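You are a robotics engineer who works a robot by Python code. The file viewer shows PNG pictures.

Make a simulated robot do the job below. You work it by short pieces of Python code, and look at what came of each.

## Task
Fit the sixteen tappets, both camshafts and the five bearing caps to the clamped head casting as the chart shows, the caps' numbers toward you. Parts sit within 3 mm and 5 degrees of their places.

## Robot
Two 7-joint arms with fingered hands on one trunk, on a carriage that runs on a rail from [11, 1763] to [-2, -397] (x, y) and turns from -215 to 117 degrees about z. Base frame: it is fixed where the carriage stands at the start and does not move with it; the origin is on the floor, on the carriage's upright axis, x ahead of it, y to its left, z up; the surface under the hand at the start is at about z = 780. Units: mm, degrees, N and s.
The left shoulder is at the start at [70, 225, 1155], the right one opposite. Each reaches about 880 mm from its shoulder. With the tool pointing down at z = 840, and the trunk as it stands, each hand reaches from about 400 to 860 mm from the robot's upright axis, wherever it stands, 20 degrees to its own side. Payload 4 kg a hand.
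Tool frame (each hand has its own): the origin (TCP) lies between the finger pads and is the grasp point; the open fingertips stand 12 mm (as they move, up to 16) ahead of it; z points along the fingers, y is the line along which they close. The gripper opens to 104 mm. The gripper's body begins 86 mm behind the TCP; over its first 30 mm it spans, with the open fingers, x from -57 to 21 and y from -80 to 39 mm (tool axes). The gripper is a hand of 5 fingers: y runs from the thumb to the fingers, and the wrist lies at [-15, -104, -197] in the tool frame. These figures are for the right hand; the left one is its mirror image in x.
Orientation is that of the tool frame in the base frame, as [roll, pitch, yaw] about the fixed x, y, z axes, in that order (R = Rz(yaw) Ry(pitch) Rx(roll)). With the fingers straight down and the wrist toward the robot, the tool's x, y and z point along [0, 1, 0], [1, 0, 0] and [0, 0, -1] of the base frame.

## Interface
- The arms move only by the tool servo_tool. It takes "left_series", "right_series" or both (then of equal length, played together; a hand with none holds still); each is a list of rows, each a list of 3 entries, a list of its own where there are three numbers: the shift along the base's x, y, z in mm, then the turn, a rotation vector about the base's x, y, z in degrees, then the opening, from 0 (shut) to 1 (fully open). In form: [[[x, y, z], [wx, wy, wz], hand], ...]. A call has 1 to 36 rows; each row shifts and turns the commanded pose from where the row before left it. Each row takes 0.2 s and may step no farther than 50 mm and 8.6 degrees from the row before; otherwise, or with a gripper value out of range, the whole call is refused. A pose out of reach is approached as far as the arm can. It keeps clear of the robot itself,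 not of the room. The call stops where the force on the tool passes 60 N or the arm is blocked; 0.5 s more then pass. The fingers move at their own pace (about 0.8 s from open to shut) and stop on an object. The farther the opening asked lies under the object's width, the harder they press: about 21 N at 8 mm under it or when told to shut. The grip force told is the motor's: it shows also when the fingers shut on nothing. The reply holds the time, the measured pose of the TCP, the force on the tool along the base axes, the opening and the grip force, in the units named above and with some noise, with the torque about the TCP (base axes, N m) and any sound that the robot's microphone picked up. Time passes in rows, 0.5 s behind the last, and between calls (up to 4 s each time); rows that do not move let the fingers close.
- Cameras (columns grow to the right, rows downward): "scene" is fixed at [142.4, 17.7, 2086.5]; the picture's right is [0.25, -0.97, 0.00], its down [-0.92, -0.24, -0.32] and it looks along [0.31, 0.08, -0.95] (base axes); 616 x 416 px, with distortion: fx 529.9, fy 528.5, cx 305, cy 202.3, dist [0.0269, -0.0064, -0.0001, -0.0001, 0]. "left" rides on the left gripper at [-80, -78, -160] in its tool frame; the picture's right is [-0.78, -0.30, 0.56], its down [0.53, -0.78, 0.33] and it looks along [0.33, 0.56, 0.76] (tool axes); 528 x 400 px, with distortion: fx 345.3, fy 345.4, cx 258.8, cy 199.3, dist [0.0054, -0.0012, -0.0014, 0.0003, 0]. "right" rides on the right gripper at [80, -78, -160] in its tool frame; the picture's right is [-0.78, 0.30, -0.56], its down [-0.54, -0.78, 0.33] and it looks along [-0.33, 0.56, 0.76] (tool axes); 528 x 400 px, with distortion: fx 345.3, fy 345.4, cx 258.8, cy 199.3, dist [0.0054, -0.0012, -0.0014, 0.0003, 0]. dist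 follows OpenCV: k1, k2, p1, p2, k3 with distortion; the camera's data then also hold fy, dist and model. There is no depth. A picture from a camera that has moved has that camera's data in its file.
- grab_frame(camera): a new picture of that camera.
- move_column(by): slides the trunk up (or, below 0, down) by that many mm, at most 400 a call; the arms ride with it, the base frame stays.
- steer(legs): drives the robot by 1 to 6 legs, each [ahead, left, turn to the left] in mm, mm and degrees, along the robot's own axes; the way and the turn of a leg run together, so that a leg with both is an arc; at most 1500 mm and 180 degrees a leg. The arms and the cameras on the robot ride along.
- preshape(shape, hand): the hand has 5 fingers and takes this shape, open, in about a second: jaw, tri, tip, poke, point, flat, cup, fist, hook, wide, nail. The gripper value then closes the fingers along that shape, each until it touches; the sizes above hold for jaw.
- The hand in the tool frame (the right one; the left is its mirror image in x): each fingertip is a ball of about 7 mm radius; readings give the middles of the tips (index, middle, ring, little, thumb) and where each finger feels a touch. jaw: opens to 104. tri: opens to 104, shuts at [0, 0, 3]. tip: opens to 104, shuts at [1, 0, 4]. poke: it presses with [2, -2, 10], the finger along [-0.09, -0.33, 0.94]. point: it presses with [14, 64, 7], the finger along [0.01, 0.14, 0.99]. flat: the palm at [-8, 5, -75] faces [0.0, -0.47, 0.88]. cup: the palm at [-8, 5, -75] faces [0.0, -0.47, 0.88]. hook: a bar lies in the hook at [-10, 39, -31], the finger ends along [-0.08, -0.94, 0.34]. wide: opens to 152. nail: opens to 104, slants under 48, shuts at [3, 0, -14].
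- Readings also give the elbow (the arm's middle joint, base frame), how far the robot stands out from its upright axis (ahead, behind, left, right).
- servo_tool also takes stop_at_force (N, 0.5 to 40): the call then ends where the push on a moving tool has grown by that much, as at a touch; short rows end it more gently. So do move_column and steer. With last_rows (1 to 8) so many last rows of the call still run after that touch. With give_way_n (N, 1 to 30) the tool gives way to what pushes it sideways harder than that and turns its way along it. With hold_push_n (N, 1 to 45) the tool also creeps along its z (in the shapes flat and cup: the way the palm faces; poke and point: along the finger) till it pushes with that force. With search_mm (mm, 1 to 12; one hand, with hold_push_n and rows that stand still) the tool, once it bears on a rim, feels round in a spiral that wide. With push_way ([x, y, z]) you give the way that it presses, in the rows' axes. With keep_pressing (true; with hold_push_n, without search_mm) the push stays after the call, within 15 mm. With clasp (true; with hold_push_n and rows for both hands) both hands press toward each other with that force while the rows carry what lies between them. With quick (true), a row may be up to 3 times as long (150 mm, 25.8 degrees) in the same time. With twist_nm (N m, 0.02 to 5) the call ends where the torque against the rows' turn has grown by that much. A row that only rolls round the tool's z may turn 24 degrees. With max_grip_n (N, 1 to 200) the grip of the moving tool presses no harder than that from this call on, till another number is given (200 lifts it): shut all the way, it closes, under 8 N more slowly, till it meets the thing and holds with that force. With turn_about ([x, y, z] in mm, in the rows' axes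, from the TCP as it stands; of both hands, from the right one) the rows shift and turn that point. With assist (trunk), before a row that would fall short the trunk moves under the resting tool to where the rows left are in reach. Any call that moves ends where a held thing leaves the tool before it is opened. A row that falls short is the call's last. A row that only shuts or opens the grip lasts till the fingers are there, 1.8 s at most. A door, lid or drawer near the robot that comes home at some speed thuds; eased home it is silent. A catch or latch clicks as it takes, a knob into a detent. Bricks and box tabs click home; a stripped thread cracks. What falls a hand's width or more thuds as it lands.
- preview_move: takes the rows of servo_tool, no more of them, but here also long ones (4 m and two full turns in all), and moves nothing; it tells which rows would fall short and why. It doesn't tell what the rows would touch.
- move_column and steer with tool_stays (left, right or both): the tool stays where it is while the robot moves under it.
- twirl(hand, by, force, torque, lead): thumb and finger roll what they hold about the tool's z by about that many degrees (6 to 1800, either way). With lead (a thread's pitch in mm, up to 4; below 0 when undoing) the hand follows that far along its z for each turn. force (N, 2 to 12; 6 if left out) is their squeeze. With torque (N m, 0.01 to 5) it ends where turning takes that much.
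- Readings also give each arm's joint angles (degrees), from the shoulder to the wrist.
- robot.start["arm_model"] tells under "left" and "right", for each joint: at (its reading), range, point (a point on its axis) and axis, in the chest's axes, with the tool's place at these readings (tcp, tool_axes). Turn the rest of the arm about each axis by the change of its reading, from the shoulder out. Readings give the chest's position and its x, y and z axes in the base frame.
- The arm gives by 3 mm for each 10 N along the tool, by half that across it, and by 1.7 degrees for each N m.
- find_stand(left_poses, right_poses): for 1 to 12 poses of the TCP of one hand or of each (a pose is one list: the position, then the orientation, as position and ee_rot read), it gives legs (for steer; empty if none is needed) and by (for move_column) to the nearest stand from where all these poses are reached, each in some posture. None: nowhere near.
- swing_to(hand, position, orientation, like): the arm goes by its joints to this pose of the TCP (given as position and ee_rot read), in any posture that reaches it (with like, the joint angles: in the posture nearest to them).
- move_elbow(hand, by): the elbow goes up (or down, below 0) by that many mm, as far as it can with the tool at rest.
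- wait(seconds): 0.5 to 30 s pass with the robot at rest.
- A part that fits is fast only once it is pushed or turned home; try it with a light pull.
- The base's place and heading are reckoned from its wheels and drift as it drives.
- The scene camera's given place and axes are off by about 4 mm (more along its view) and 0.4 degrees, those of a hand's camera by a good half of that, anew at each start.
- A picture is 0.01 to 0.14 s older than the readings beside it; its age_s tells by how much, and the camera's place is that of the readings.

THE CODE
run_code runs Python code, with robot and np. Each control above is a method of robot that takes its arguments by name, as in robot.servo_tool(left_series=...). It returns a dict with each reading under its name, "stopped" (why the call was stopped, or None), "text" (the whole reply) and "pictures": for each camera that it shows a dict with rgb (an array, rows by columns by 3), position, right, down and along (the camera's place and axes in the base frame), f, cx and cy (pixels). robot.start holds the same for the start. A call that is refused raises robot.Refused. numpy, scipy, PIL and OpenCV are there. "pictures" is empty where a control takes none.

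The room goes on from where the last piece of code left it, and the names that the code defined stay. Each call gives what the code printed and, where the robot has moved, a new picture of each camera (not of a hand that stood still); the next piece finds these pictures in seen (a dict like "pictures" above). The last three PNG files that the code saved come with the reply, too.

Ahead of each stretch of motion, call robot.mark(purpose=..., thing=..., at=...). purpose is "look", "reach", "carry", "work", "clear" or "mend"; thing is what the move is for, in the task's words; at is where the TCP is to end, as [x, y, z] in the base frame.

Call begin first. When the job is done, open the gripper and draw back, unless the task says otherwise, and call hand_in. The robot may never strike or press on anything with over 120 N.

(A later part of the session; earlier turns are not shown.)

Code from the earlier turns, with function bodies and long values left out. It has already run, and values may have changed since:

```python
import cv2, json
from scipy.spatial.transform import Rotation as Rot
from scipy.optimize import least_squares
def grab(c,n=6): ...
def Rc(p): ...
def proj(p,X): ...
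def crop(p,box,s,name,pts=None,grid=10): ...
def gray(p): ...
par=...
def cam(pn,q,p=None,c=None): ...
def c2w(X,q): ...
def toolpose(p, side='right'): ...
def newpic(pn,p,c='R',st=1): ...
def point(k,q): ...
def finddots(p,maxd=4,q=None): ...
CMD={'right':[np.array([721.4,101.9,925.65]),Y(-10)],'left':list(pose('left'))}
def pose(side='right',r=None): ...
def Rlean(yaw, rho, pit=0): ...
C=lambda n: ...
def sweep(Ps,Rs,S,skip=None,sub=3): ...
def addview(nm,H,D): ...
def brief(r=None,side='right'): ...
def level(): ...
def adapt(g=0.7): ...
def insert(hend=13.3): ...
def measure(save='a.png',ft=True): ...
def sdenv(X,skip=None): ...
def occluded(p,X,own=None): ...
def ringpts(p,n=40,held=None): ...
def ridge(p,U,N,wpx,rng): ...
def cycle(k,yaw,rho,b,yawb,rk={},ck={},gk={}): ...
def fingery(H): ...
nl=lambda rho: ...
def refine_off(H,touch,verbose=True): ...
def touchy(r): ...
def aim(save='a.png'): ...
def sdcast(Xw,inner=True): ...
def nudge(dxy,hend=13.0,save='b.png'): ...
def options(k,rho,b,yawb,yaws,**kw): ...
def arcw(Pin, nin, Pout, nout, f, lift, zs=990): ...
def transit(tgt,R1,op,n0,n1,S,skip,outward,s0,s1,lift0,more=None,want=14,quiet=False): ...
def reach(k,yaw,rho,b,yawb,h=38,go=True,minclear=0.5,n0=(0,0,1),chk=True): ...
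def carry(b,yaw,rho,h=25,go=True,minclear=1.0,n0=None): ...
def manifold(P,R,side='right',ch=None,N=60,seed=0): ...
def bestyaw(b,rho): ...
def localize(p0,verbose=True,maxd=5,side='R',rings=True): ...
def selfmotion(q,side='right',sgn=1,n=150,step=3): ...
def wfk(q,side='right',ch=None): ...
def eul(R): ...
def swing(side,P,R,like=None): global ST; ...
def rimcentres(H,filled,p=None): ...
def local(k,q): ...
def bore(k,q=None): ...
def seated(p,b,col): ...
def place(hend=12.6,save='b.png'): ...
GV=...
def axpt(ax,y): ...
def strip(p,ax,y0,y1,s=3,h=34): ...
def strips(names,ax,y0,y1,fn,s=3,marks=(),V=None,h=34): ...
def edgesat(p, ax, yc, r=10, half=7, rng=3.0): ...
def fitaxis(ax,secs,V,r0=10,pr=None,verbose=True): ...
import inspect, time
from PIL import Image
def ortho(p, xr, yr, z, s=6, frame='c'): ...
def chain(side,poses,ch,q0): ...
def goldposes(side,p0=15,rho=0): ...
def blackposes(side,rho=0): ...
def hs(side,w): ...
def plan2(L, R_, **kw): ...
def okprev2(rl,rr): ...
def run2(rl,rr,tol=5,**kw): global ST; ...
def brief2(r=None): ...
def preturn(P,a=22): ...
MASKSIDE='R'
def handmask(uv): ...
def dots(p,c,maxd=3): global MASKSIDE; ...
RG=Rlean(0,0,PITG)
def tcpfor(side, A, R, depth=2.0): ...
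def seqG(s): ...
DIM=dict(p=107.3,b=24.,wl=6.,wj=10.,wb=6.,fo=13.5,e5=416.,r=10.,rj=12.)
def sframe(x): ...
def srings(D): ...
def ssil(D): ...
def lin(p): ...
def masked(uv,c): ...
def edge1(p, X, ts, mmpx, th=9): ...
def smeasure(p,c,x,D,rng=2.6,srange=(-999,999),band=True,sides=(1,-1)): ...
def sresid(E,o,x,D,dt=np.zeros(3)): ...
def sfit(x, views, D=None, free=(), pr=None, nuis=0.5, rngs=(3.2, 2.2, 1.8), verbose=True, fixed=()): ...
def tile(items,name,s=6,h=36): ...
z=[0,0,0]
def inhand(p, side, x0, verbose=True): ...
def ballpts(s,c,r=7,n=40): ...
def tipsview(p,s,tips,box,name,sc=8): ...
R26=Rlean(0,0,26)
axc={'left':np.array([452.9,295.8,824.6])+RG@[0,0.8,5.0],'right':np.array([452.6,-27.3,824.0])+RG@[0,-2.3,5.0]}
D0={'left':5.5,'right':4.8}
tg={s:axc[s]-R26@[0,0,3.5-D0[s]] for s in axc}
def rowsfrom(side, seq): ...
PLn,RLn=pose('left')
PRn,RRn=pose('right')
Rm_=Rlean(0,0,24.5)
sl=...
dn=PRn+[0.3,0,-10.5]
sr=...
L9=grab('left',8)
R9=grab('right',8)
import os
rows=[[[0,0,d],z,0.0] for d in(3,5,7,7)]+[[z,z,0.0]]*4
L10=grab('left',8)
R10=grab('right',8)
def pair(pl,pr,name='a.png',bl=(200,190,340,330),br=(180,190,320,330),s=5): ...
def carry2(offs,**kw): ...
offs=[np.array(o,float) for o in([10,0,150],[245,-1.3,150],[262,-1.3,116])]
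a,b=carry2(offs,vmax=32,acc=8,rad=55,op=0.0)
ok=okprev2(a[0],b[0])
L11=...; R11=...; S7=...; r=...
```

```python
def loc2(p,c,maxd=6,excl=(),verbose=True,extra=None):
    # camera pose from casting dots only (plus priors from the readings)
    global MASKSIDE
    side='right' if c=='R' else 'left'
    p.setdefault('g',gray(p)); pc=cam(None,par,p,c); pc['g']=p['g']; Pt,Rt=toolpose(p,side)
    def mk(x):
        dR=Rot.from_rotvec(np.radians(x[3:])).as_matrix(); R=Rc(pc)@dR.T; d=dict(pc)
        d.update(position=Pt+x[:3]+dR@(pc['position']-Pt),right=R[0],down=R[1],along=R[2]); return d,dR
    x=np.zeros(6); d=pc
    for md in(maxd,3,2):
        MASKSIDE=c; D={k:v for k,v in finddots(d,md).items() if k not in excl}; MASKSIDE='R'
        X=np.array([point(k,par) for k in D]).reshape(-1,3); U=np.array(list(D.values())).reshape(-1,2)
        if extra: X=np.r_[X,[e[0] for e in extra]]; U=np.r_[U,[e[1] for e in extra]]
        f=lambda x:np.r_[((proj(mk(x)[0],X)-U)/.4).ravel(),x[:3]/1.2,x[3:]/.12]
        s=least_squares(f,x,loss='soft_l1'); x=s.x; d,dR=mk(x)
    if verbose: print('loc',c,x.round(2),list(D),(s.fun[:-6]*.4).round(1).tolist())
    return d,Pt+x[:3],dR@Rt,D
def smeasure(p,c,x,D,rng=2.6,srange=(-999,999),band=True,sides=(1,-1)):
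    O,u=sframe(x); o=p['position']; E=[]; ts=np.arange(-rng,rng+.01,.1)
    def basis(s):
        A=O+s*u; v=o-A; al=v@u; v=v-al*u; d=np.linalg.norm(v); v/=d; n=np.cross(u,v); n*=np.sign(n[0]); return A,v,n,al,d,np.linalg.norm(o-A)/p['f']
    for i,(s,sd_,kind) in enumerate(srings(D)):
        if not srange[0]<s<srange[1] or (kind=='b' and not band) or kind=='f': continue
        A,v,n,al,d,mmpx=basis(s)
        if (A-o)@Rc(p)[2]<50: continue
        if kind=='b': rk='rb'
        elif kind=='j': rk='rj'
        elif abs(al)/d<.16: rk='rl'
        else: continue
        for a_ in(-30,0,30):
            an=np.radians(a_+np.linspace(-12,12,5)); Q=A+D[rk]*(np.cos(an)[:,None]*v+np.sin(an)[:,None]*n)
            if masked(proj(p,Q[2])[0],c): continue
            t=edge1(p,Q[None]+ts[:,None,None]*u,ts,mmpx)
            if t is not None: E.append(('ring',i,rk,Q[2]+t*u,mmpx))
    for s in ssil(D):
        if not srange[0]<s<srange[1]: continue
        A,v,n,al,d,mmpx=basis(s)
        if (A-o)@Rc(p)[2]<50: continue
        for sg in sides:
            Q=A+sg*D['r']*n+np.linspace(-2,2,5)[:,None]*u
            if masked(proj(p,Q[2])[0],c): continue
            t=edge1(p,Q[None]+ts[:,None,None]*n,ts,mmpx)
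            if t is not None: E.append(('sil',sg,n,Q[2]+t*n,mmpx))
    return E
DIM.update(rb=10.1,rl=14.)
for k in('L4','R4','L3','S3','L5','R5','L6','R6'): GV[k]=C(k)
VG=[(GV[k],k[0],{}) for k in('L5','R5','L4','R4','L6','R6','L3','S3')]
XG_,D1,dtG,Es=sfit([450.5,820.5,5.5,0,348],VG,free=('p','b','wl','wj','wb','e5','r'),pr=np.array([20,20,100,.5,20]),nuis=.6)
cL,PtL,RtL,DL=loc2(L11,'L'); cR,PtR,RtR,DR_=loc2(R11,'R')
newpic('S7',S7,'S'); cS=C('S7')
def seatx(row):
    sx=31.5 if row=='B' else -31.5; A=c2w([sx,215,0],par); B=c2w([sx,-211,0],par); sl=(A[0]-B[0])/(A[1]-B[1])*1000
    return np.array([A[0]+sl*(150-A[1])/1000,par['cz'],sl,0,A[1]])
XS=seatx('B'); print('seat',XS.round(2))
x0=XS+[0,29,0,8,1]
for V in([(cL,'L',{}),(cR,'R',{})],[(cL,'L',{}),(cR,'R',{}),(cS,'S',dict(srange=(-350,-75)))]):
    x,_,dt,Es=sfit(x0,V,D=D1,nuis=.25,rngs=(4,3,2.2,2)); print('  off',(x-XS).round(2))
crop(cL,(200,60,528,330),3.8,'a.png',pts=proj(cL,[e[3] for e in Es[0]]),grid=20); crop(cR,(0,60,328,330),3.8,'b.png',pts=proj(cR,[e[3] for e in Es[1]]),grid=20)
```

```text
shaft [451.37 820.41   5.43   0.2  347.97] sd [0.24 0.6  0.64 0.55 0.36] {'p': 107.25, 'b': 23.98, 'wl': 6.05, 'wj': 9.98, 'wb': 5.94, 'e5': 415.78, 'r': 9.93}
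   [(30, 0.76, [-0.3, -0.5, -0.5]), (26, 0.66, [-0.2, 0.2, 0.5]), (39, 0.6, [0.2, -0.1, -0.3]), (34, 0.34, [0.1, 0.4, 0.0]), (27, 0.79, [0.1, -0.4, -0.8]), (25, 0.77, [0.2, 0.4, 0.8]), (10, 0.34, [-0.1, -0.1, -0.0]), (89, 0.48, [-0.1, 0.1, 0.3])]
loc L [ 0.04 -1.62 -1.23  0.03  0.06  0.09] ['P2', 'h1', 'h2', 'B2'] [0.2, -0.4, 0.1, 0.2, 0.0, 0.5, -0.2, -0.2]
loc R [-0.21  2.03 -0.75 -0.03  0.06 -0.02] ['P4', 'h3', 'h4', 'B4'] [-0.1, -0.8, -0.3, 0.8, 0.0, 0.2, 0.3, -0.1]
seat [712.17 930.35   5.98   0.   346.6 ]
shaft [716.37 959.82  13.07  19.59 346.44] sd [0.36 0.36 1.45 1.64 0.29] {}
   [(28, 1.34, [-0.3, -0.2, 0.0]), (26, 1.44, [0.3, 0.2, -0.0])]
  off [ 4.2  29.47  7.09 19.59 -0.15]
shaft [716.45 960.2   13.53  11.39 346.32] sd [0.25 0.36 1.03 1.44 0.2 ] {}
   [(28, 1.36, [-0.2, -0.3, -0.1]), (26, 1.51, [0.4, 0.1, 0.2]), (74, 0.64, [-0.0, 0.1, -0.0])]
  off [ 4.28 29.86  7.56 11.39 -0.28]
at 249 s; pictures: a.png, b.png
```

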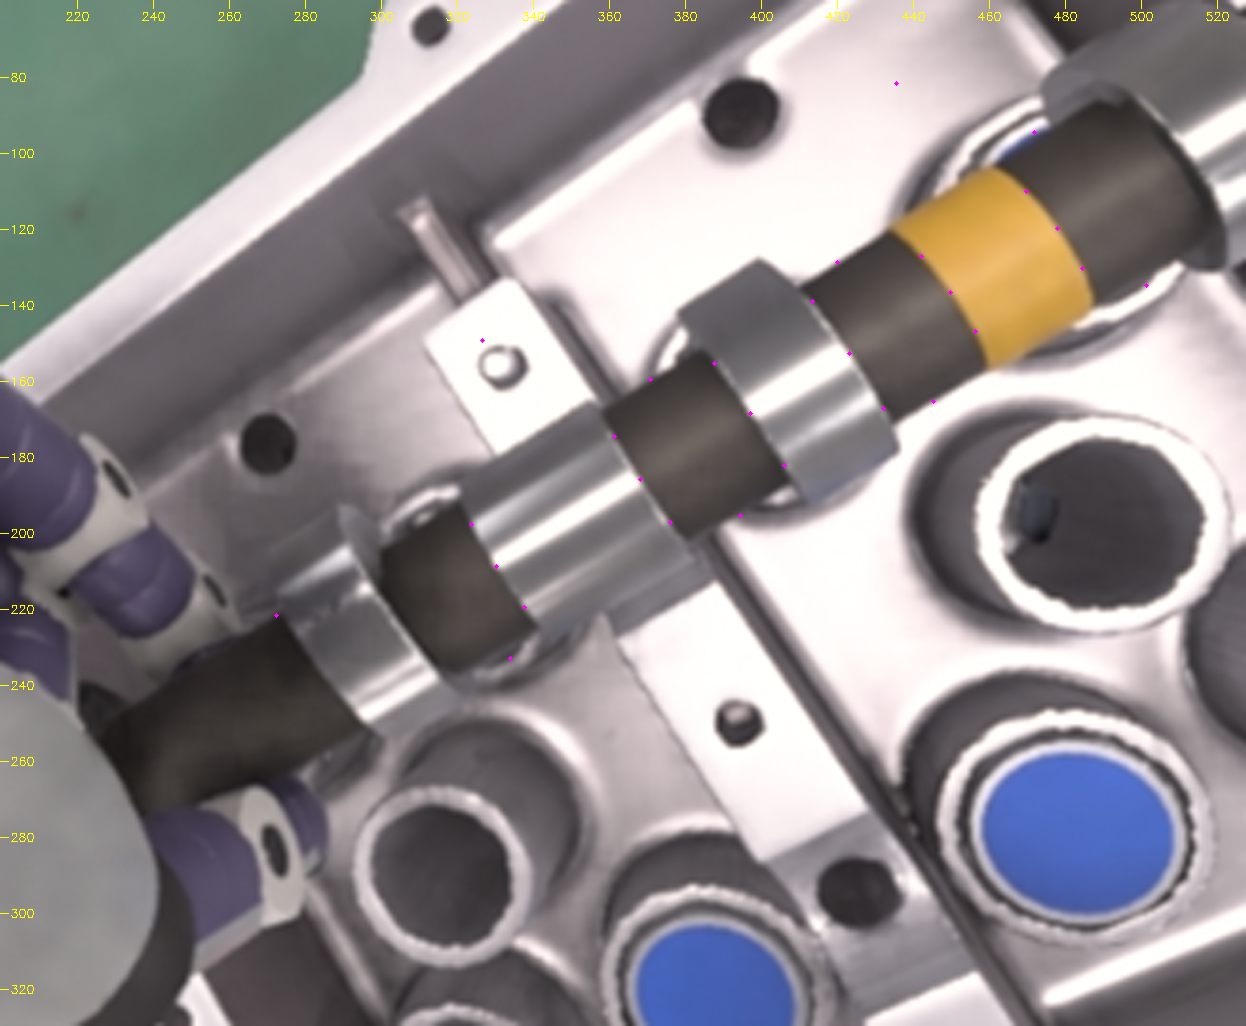

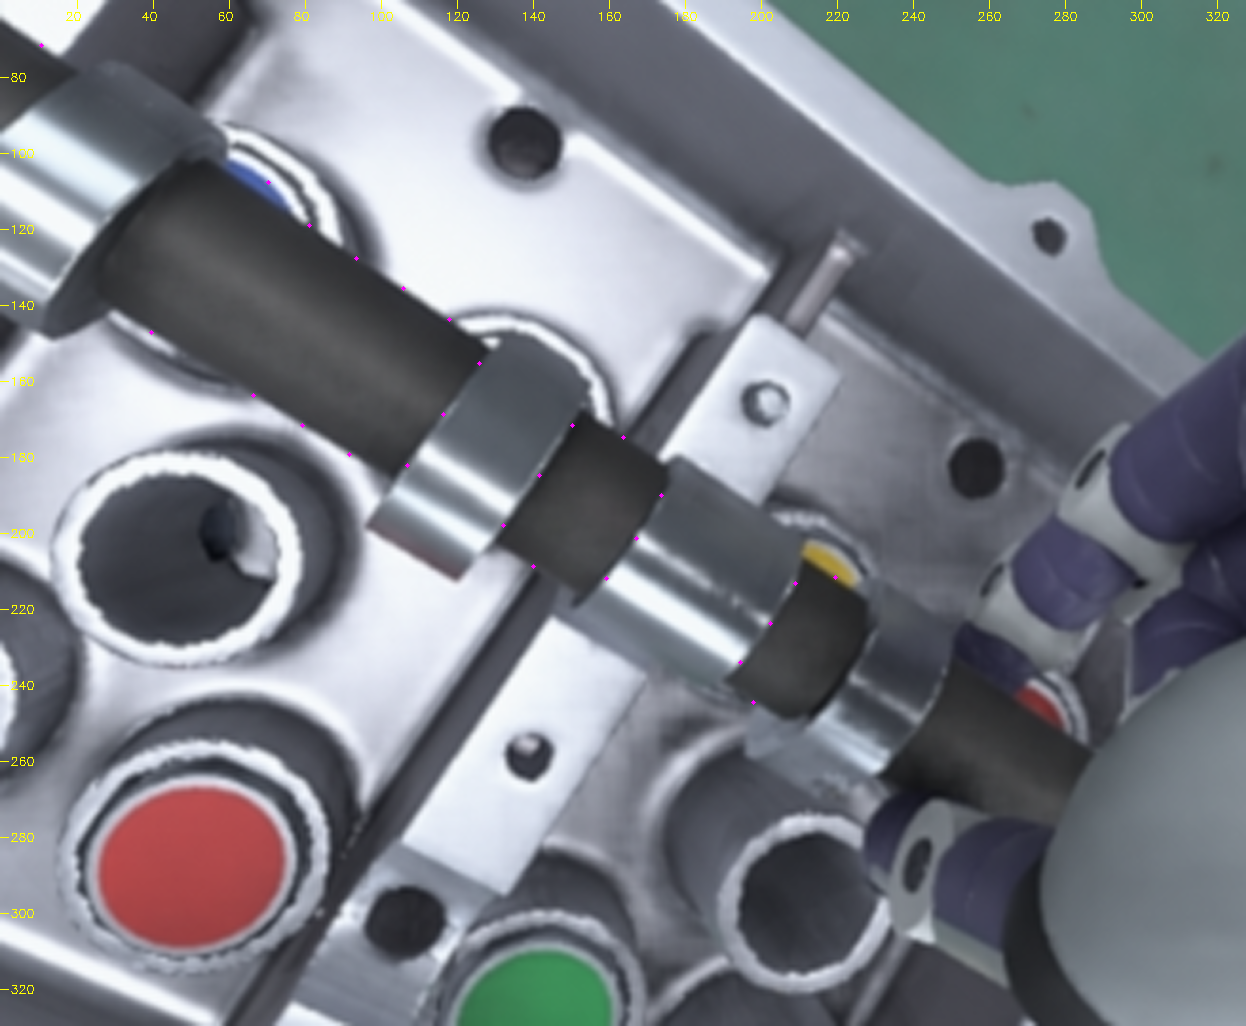

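```python
_masked=masked
src=inspect.getsource(smeasure).replace("if (A-o)@Rc(p)[2]<50: continue","if (A-o)@Rc(p)[2]<0.68*np.linalg.norm(A-o): continue"); exec(src); SM_SRC=src
DIM.update(D1)
x,_,dt,Es=sfit(x,[(cL,'L',{}),(cR,'R',{}),(cS,'S',dict(srange=(-350,-75)))],nuis=.25,rngs=(2.2,1.6)); print('  off',(x-XS).round(2))
def corr(x,XS,ys): return {s:(axpt(XS,y)-axpt(x,y))+[0,XS[4]-x[4],0] for s,y in ys.items()}
cr=corr(x,XS,{'left':300,'right':-23}); print(cr)
def down2(cr,fl,fz,op=0.0):
    out={}
    for s in cr:
        P0,R0_=pose(s); out[s]=rowsfrom(s,[(P0+cr[s]*[a_,a_,b_],R0_,op) for a_,b_ in zip(fl,fz)])
    return out['left'],out['right']
rl,rr=down2(cr,[.4,.8,1,1,1,1,1,1,1,1],[.06,.16,.3,.45,.6,.72,.82,.9,.96,1])
robot.mark(purpose='carry',thing='gold-gear camshaft',at=(CMD['right'][0]+cr['right']).round().tolist())
Pb={s:CMD[s][0].copy() for s in cr}
r=run2(rl,rr,tol=12,stop_at_force=4); brief2(); print(r['left_fingertips'],r['right_fingertips'])
L12=grab('left',8); R12=grab('right',8); S8=grab('scene',8)
cL,PtL,RtL,DL=loc2(L12,'L'); cR,PtR,RtR,DR_=loc2(R12,'R'); cS=cam(None,par,S8,'S')
x,_,dt,Es=sfit(XS+[0,3,0,0,0],[(cL,'L',{}),(cR,'R',{}),(cS,'S',dict(srange=(-350,-75)))],nuis=.25,rngs=(4,3,2.2,1.6)); print('  off',(x-XS).round(2))
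crop(cL,(200,60,528,330),3.8,'a.png',grid=20); crop(cR,(0,60,328,330),3.8,'b.png',grid=20); crop(S8,(200,70,290,150),10,'c.png')
```

```text
shaft [716.47 959.89  14.34  19.75 346.33] sd [0.22 0.34 1.45 3.42 0.2 ] {}
   [(27, 1.29, [-0.1, -0.4, 0.0]), (26, 0.43, [0.3, 0.1, 0.0]), (66, 0.34, [-0.1, 0.1, -0.1])]
  off [ 4.3  29.54  8.36 19.75 -0.27]
{'left': array([ -5.55905326,   0.27033479, -32.49962082]), 'right': array([ -2.85768965,   0.27033479, -26.12110958])}
  resync left [-0.6  1.1  5.8]
  resync right [-0.3 -0.8  3.5]
stop stopped in row 9 (left hand): the force on the tool changed by as much as was asked; the commanded pose now lies on the row's line, as far along as the tool got t 251.5
  left P [706.6, 299.6, 929.2] [-154.0, 0.2, 89.8] cmd [706.6 299.6 929.2] F [0.8, 1.9, -7.0] T [0.05, 0.07, 0.02] w 12.7 g 21.2 q [86.1, 18.3, -80.5, 43.8, 77.0, -82.9, 24.9]
  right P [706.8, -24.3, 934.5] [-154.1, -0.1, 90.3] cmd [706.8 -24.3 934.5] F [0.1, -1.7, -5.2] T [-0.03, 0.0, -0.05] w 11.8 g 20.8 q [88.4, 14.2, -84.8, 42.0, -99.6, 82.1, -152.4]
   * left_touch [[-1.9, 11.1, -1.6], None, None, None, [-0.6, -7.4, -2.1]]
   * right_touch [[0.4, 11.8, 3.0], None, None, None, [-0.1, -8.3, 1.6]]
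   * stopped in row 9 (left hand) the force on the tool changed by as much as was asked; the commanded pose now lies on the row's line, as far along as the tool got
[[-1.5, 12.0, 3.0], [8.9, -2.2, -58.8], [25.6, -5.1, -65.2], [36.6, -6.3, -70.0], [-0.9, -10.6, 1.8]] [[0.9, 13.8, 4.3], [-9.0, -2.1, -58.2], [-25.1, -4.0, -65.8], [-36.8, -4.5, -71.3], [0.2, -13.2, 3.2]]
loc L [-0.45 -0.85 -0.9   0.02  0.11  0.02] ['P2', 'h1', 'h2', 'B2'] [-0.0, -0.2, 0.5, 0.4, 0.0, 0.6, -0.1, -0.5]
loc R [ 0.67  0.77 -0.37 -0.04  0.06 -0.04] ['P4', 'h3', 'h4', 'B4'] [-0.1, -0.5, -0.2, 0.6, -0.1, 0.3, 0.4, -0.2]
shaft [711.89 935.18   6.64  -2.99 346.47] sd [0.25 0.33 1.44 3.34 0.2 ] {}
   [(27, 0.44, [-0.2, -0.2, 0.0]), (26, 1.03, [0.3, 0.2, 0.0]), (68, 0.22, [-0.0, 0.0, -0.0])]
  off [-0.27  4.83  0.66 -2.99 -0.13]
at 251 s; pictures: scene, right, left, a.png, b.png, c.png
```

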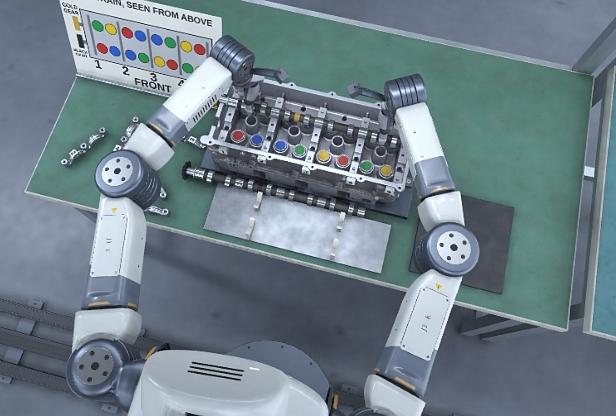

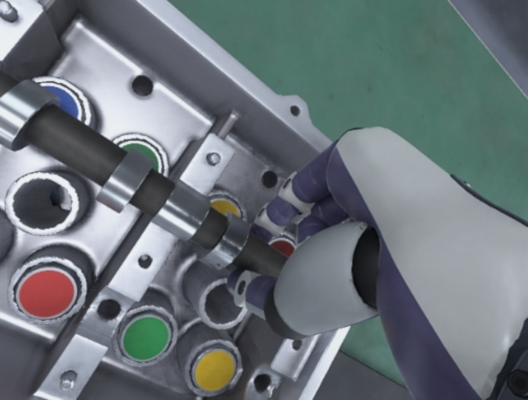

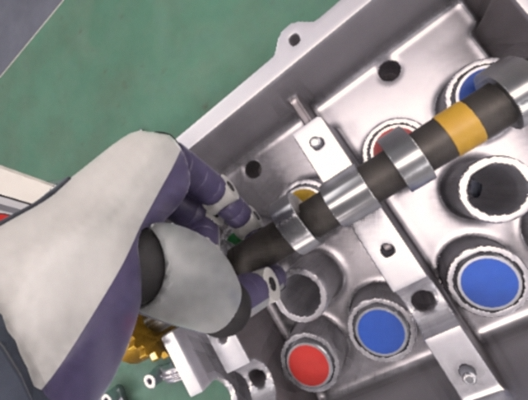

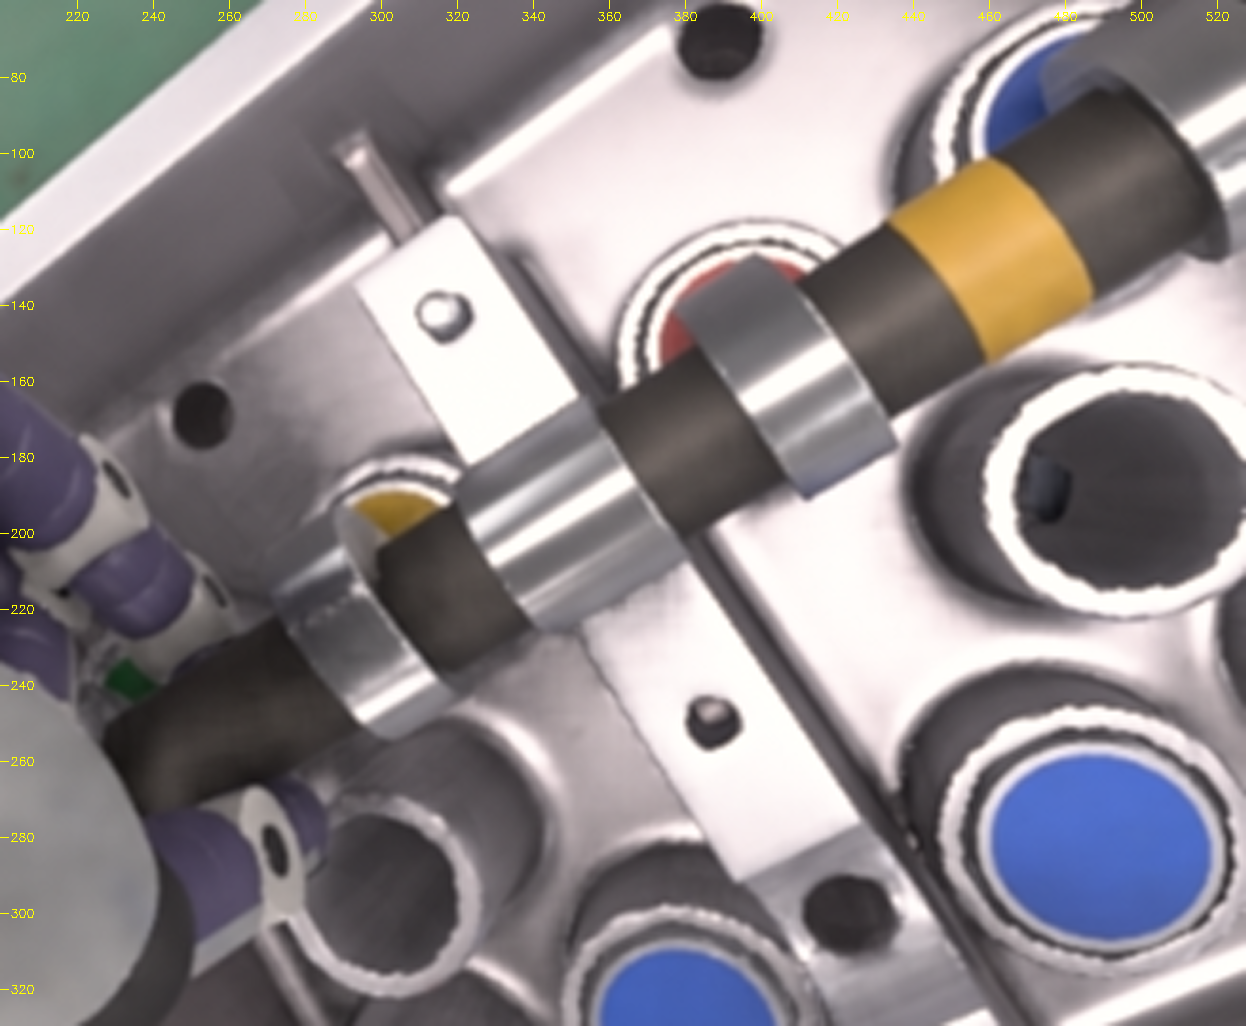

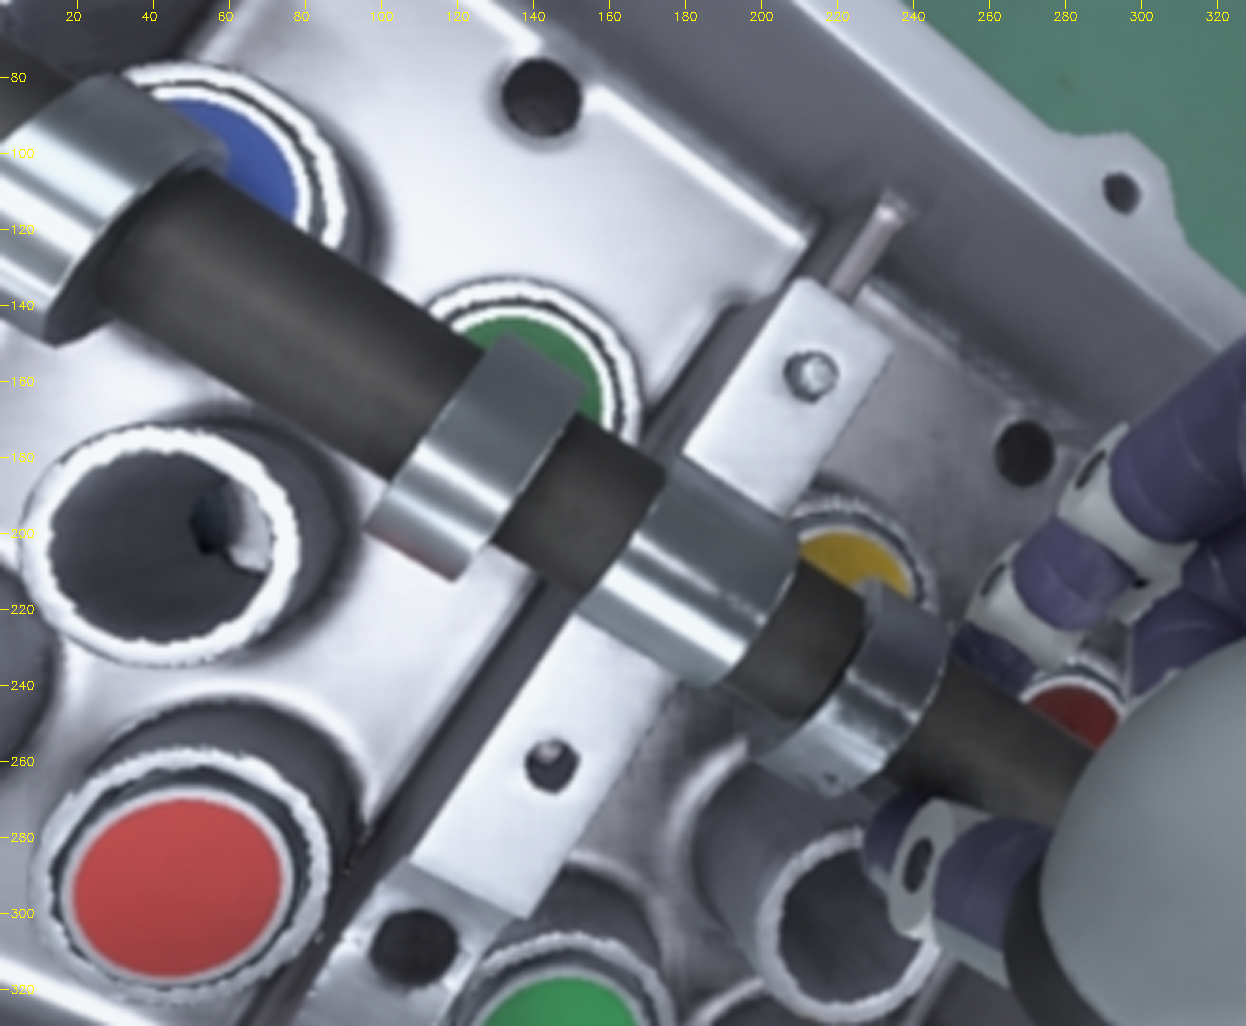

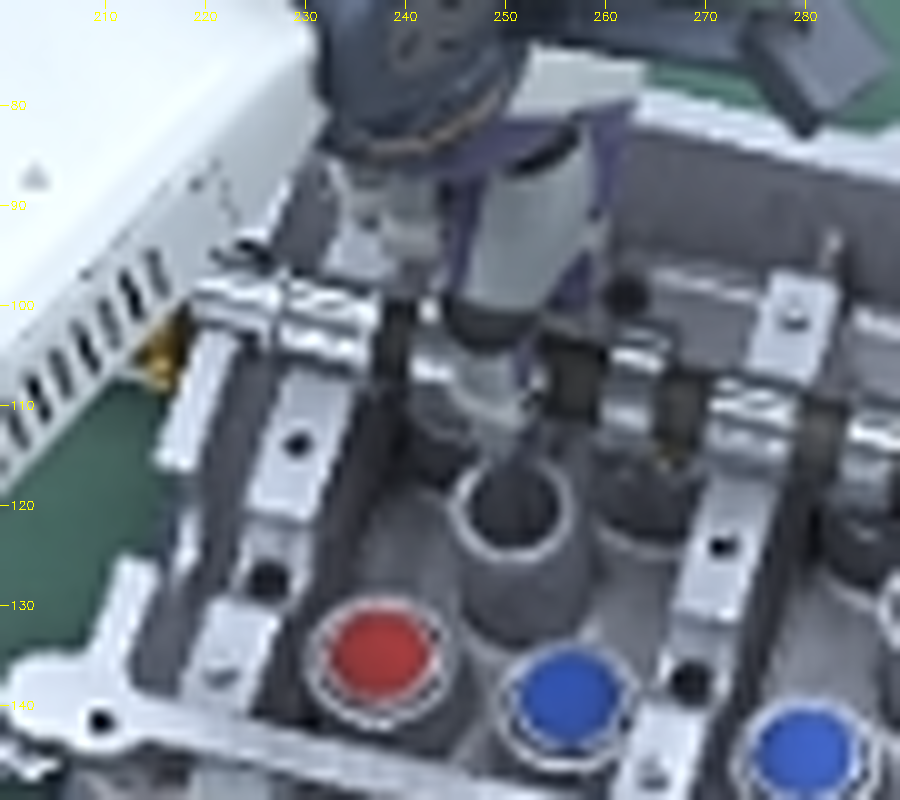

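```python
rl=[[[0,0,-0.6],z,0.06],[[0,0,-0.5],z,0.10],[[0,0,-0.3],z,0.135],[z,z,0.135],[z,z,0.17],[z,z,0.17],[z,z,0.17],[z,z,0.17]]
rr=[[[0,0,-d],z,0.0] for d in(.8,1,1.3,1.3,1.2,.9,0,0)]
robot.mark(purpose='carry',thing='gold-gear camshaft',at=(CMD['right'][0]+[0,0,-6.5]).round().tolist())
r=run2(rl,rr,tol=12); brief2(); print(r['left_fingertips'],r['right_fingertips'])
def shaftnow(row,h=1,verbose=True,band=True,sr=(-350,-75),x0=None,exL=(),exR=()):
    global cL,cR,cS,Es,Lp,Rp,Sp
    Lp=grab('left',6); Rp=grab('right',6); Sp=grab('scene',8)
    cL=loc2(Lp,'L',verbose=verbose,excl=exL)[0]; cR=loc2(Rp,'R',verbose=verbose,excl=exR)[0]; cS=cam(None,par,Sp,'S'); XS=seatx(row)
    x,_,dt,Es=sfit(XS+[0,h,0,0,0] if x0 is None else x0,[(cL,'L',dict(band=band)),(cR,'R',dict(band=band)),(cS,'S',dict(srange=sr,band=band))],nuis=.25,rngs=(4,3,2.2,1.6)); print('  off',(x-XS).round(2)); return x
x=shaftnow('B')
```

```text
stop None t 254.3
  left P [706.4, 298.6, 927.1] [-154.2, 0.2, 89.7] cmd [706.6 299.6 927.8] F [1.9, -1.8, -1.5] T [-0.01, 0.0, 0.01] w 19.4 g 0.0 q [85.9, 18.4, -80.4, 44.2, 76.8, -82.6, 25.2]
  right P [707.5, -23.0, 928.1] [-154.1, -0.1, 90.4] cmd [706.8 -24.3 928. ] F [1.0, 1.6, -4.9] T [0.01, -0.02, -0.01] w 11.8 g 20.2 q [87.8, 14.0, -84.9, 41.6, -99.8, 81.4, -152.6]
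   * left_mean force [1.49, -0.65, -0.75]
   * left_touch [[-0.6, 13.5, 1.1], None, None, None, None]
   * right_mean force [1.14, 0.55, -5.9]
   * right_touch [[1.1, 11.7, 2.6], None, None, None, [0.5, -7.7, 1.5]]
[[-0.6, 17.0, 3.7], [7.9, -3.9, -48.4], [25.4, -6.7, -54.6], [36.1, -8.9, -61.6], [-0.2, -17.4, 3.4]] [[0.9, 13.8, 4.3], [-9.0, -2.1, -58.2], [-25.1, -4.0, -65.8], [-36.8, -4.5, -71.3], [0.9, -12.8, 2.6]]
loc L [ 0.85 -1.66 -0.65  0.01  0.08  0.05] ['P2', 'h1', 'h2', 'B2'] [0.0, -0.2, 0.5, 0.2, 0.0, 0.5, -0.2, -0.3]
loc R [ 0.37 -0.56 -0.15 -0.02  0.02 -0.04] ['P4', 'h3', 'B4'] [-0.1, -0.4, -0.2, 0.5, 0.5, 0.0]
shaft [711.8  930.23   5.57   4.66 347.25] sd [0.21 0.34 1.56 3.58 0.19] {}
   [(27, 0.92, [-0.2, -0.2, 0.0]), (26, 1.14, [0.2, 0.2, 0.0]), (66, 0.23, [-0.0, 0.0, -0.0])]
  off [-0.37 -0.12 -0.4   4.66  0.65]
at 254 s; pictures: scene, right, left
```

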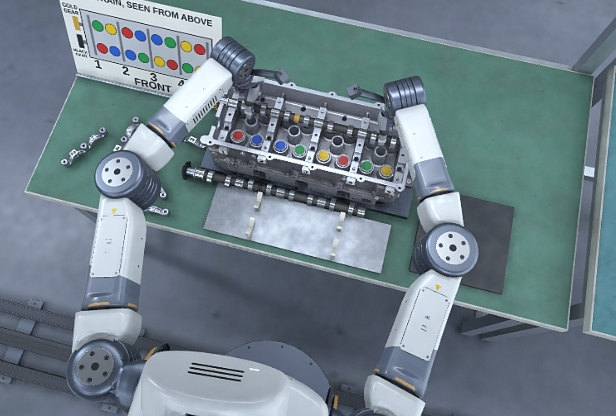

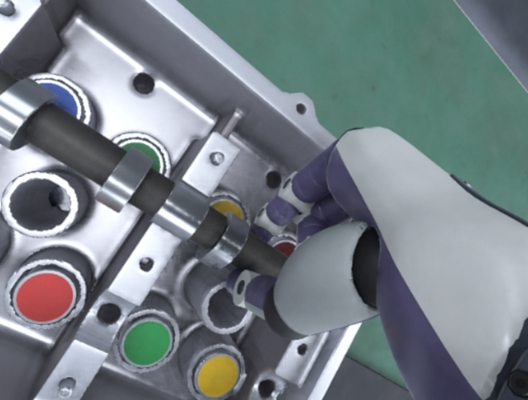

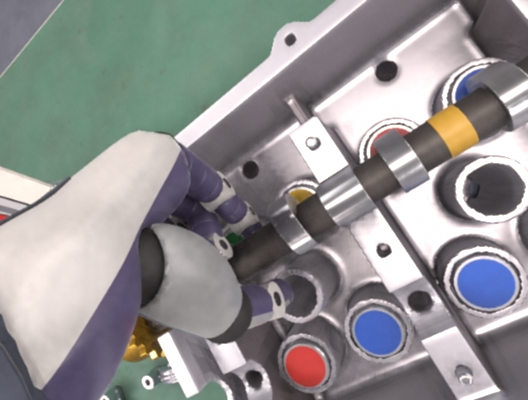

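```python
for nm,p,c in(('L10',L10,'L'),('R10',R10,'R'),('L9',L9,'L'),('R9',R9,'R')): newpic(nm,p,c,2)
for k in('L4','R4','L3','S3','S7','L5','R5','L6','R6','L7','R7','A1','A4','A2','A5','L1','L9','R9','L10','R10'): GV[k]=C(k)
VB=[(GV[k],k[0] if k[0]!='A' else 'R',dict(band=False,sides=(1,-1) if k[0]=='A' else (1,))) for k in('A1','A4','L4','R4','L5','R5','L6','R6','L3','S7')]
XB,_,dtB,Es=sfit([557,799,2,12,407.5],VB,nuis=.5,rngs=(4,3,2.2,1.8))
print([axpt(XB,y).round(1) for y in(447,354,247,140,33,-25)])
ims=[ortho(GV[k],(520,610),(-60,470),zz,2.5,'w') for k,zz in(('A1',799),('A4',799),('L4',799),('R4',799),('S7',799))]
Image.fromarray(np.concatenate(ims)).save('a.png')
strips(['L5','L6','L4','A1','A4'],XB[:4],130,400,'b.png',s=4.6,h=26)
crop(GV['A1'],(0,100,260,400),4,'c.png',grid=20)
```

```text
shaft [554.16 804.96   1.63   4.49 407.08] sd [0.35 0.44 0.84 2.15 0.21] {}
   [(26, 0.86, [-3.7, -0.2, -0.2]), (30, 0.62, [-4.0, 0.2, -1.0]), (46, 0.91, [1.0, 0.4, -0.5]), (33, 1.33, [-0.3, -0.4, 1.6]), (20, 1.27, [1.1, 0.2, 0.3]), (24, 2.49, [-0.0, -0.5, 0.3]), (18, 1.41, [0.6, 0.3, 0.2]), (13, 0.94, [0.3, -0.8, -0.1]), (24, 0.39, [0.2, 0.1, 0.1]), (48, 0.48, [-1.0, 0.3, -0.1])]
[array([554.6, 447. , 806.3]), array([554.5, 354. , 805.9]), array([554.3, 247. , 805.4]), array([554.1, 140. , 804.9]), array([554. ,  33. , 804.4]), array([553.9, -25. , 804.2])]
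at 254 s; pictures: a.png, b.png, c.png
```

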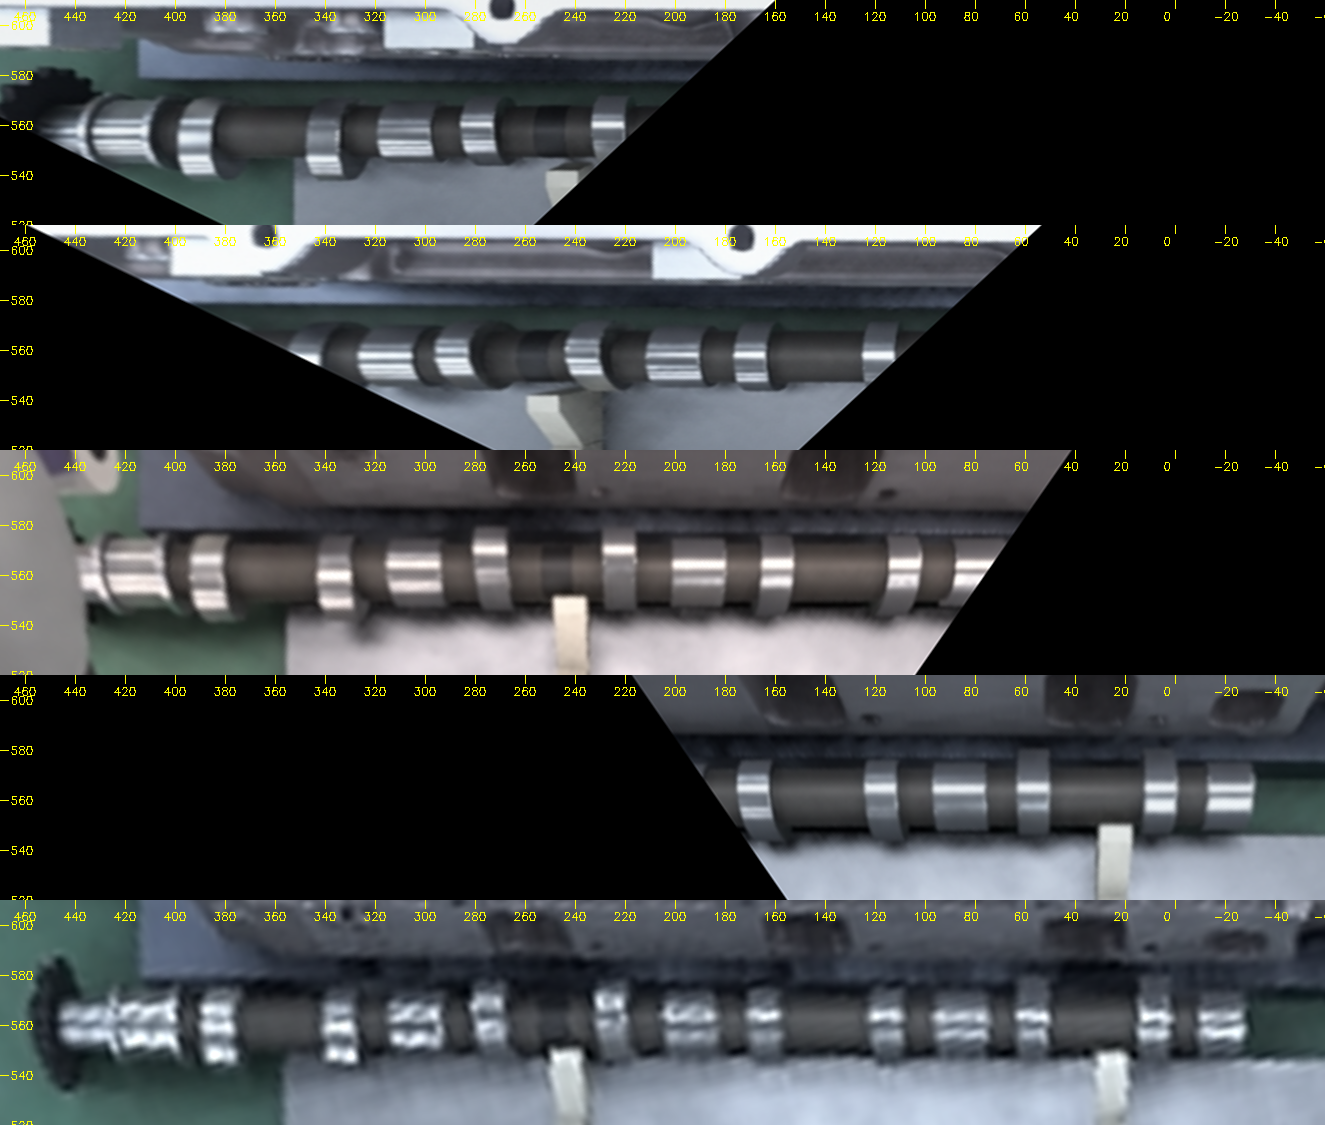

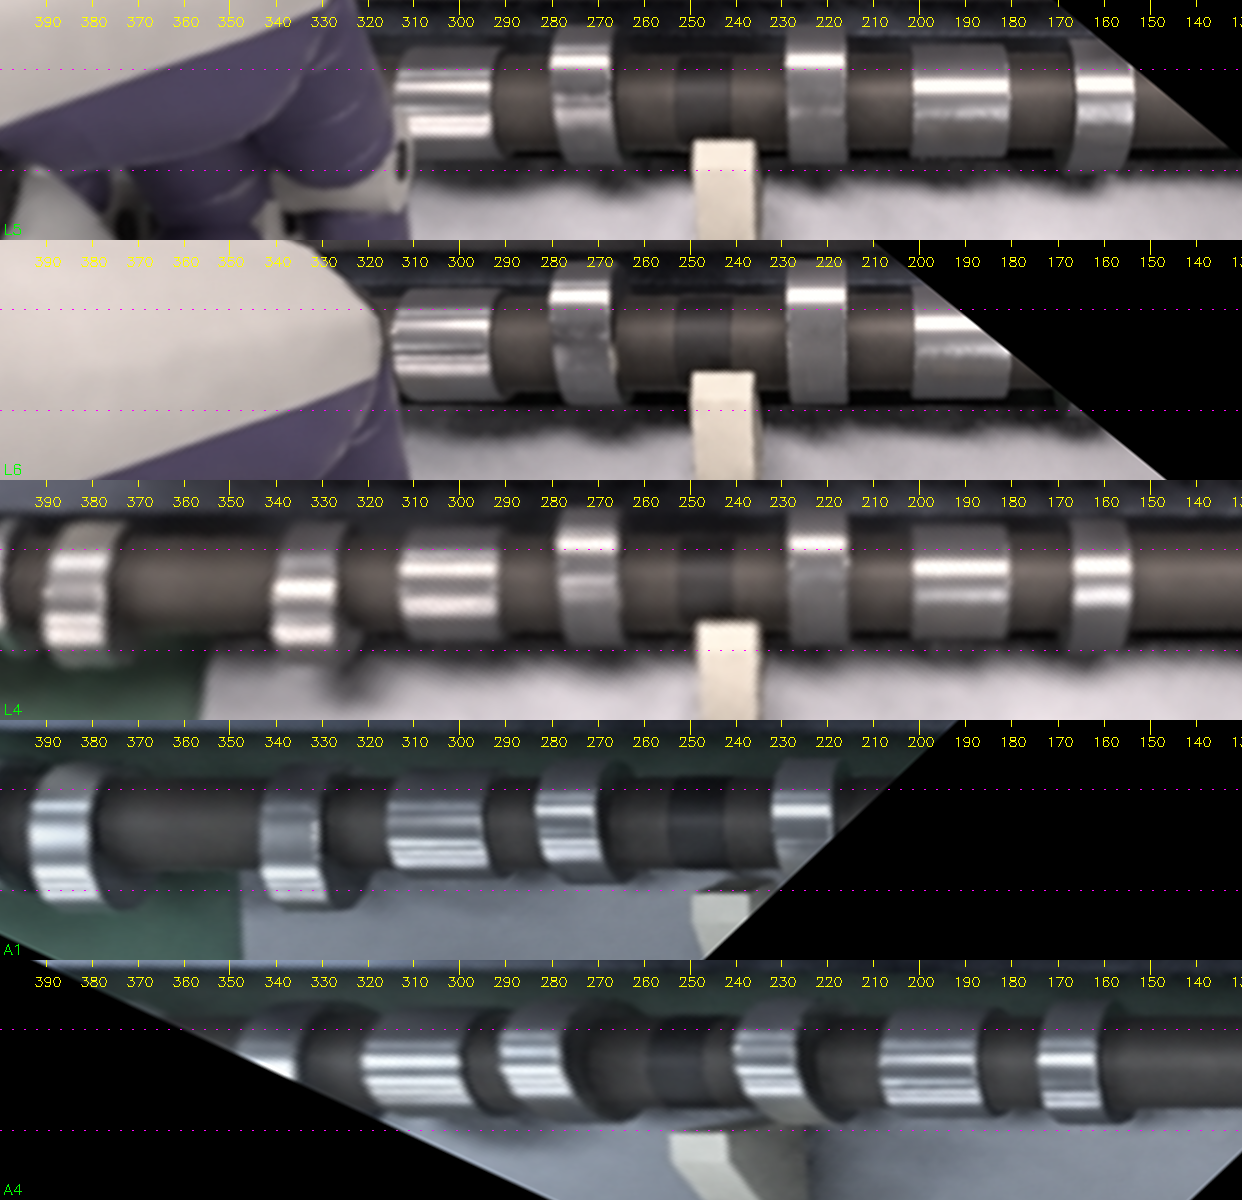

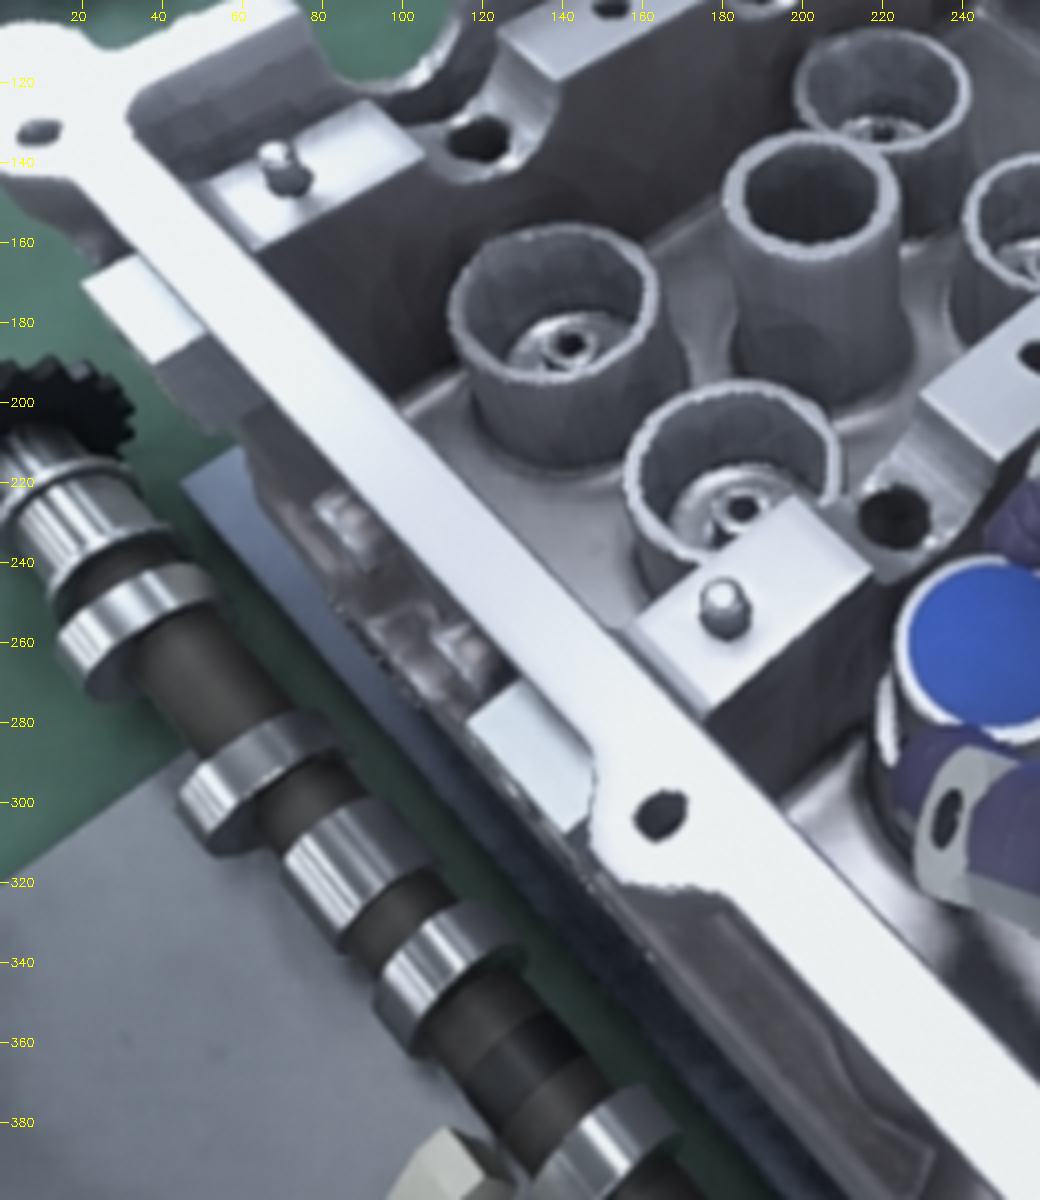

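```python
VB=[(GV[k],k[0] if k[0]!='A' else 'R',dict(band=False,sides=(1,-1))) for k in('A1','A4','L4','R4','L5','R5','L6','R6','L3','S7')]
XB,_,dtB,Es=sfit([557.9,805,1.6,4.5,407.1],VB,nuis=.4,rngs=(2,1.8,1.6))
print([axpt(XB,y).round(1) for y in(447,354,247,140,33,-25)])
strips(['R4','R5','R6','S7'],XB[:4],-50,190,'a.png',s=5,h=26)
# front face: rectify onto the plane x=587
def orthox(p,yr,zr,x,s=3):
    zs=np.arange(zr[1],zr[0],-1/s); ys=np.arange(yr[1],yr[0],-1/s); Zg,Yg=np.meshgrid(zs,ys,indexing='ij')
    X=np.stack([x+(Yg-131)*.006,Yg,Zg],-1).reshape(-1,3); U=proj(p,X); d=X-p['position']; U[(d@Rc(p)[2])<.62*np.linalg.norm(d,axis=1)]=-9
    U=np.clip(U,-9,2000).reshape(len(zs),len(ys),2).astype(np.float32); im=np.ascontiguousarray(cv2.remap(p['rgb'],U[...,0],U[...,1],cv2.INTER_CUBIC))
    im=(255*(im/255.)**.7).astype(np.uint8)
    for y in range(int(np.ceil(yr[0]/20))*20,int(yr[1]),20):
        u=int((yr[1]-y)*s); cv2.line(im,(u,0),(u,8),(255,255,0),1); cv2.putText(im,str(y),(u-12,20),0,.38,(255,255,0),1)
    for z_ in range(int(np.ceil(zr[0]/20))*20,int(zr[1]),20):
        v=int((zr[1]-z_)*s); cv2.line(im,(0,v),(8,v),(255,255,0),1); cv2.putText(im,str(z_),(10,v+4),0,.38,(255,255,0),1)
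    return im
Image.fromarray(np.concatenate([orthox(GV[k],(60,420),(785,950),587,2.6) for k in('L4','L5','L3')])).save('b.png')
ims=[ortho(GV[k],(510,600),(320,420),788,5,'w') for k in('A1','L4','L3','S7')]
Image.fromarray(np.concatenate([np.concatenate(ims[:2],1),np.concatenate(ims[2:],1)])).save('c.png')
```

```text
shaft [557.34 808.22   1.42  -1.9  406.72] sd [0.22 0.31 0.74 1.67 0.16] {}
   [(26, 0.78, [-0.6, 0.4, 0.1]), (29, 0.47, [-0.9, 0.8, 0.1]), (55, 0.8, [0.2, 0.0, -0.3]), (35, 1.31, [-0.2, -0.1, 0.1]), (28, 1.15, [0.3, -0.1, -0.1]), (32, 2.7, [-0.7, -0.2, -0.0]), (22, 1.22, [0.6, -0.0, -0.2]), (19, 1.38, [0.3, -1.2, 0.2]), (29, 0.18, [-0.0, -0.1, -0.0]), (44, 0.26, [0.3, 0.2, 0.1])]
[array([557.8, 447. , 807.7]), array([557.6, 354. , 807.8]), array([557.5, 247. , 808. ]), array([557.3, 140. , 808.2]), array([557.2,  33. , 808.4]), array([557.1, -25. , 808.5])]
at 254 s; pictures: a.png, b.png, c.png
```

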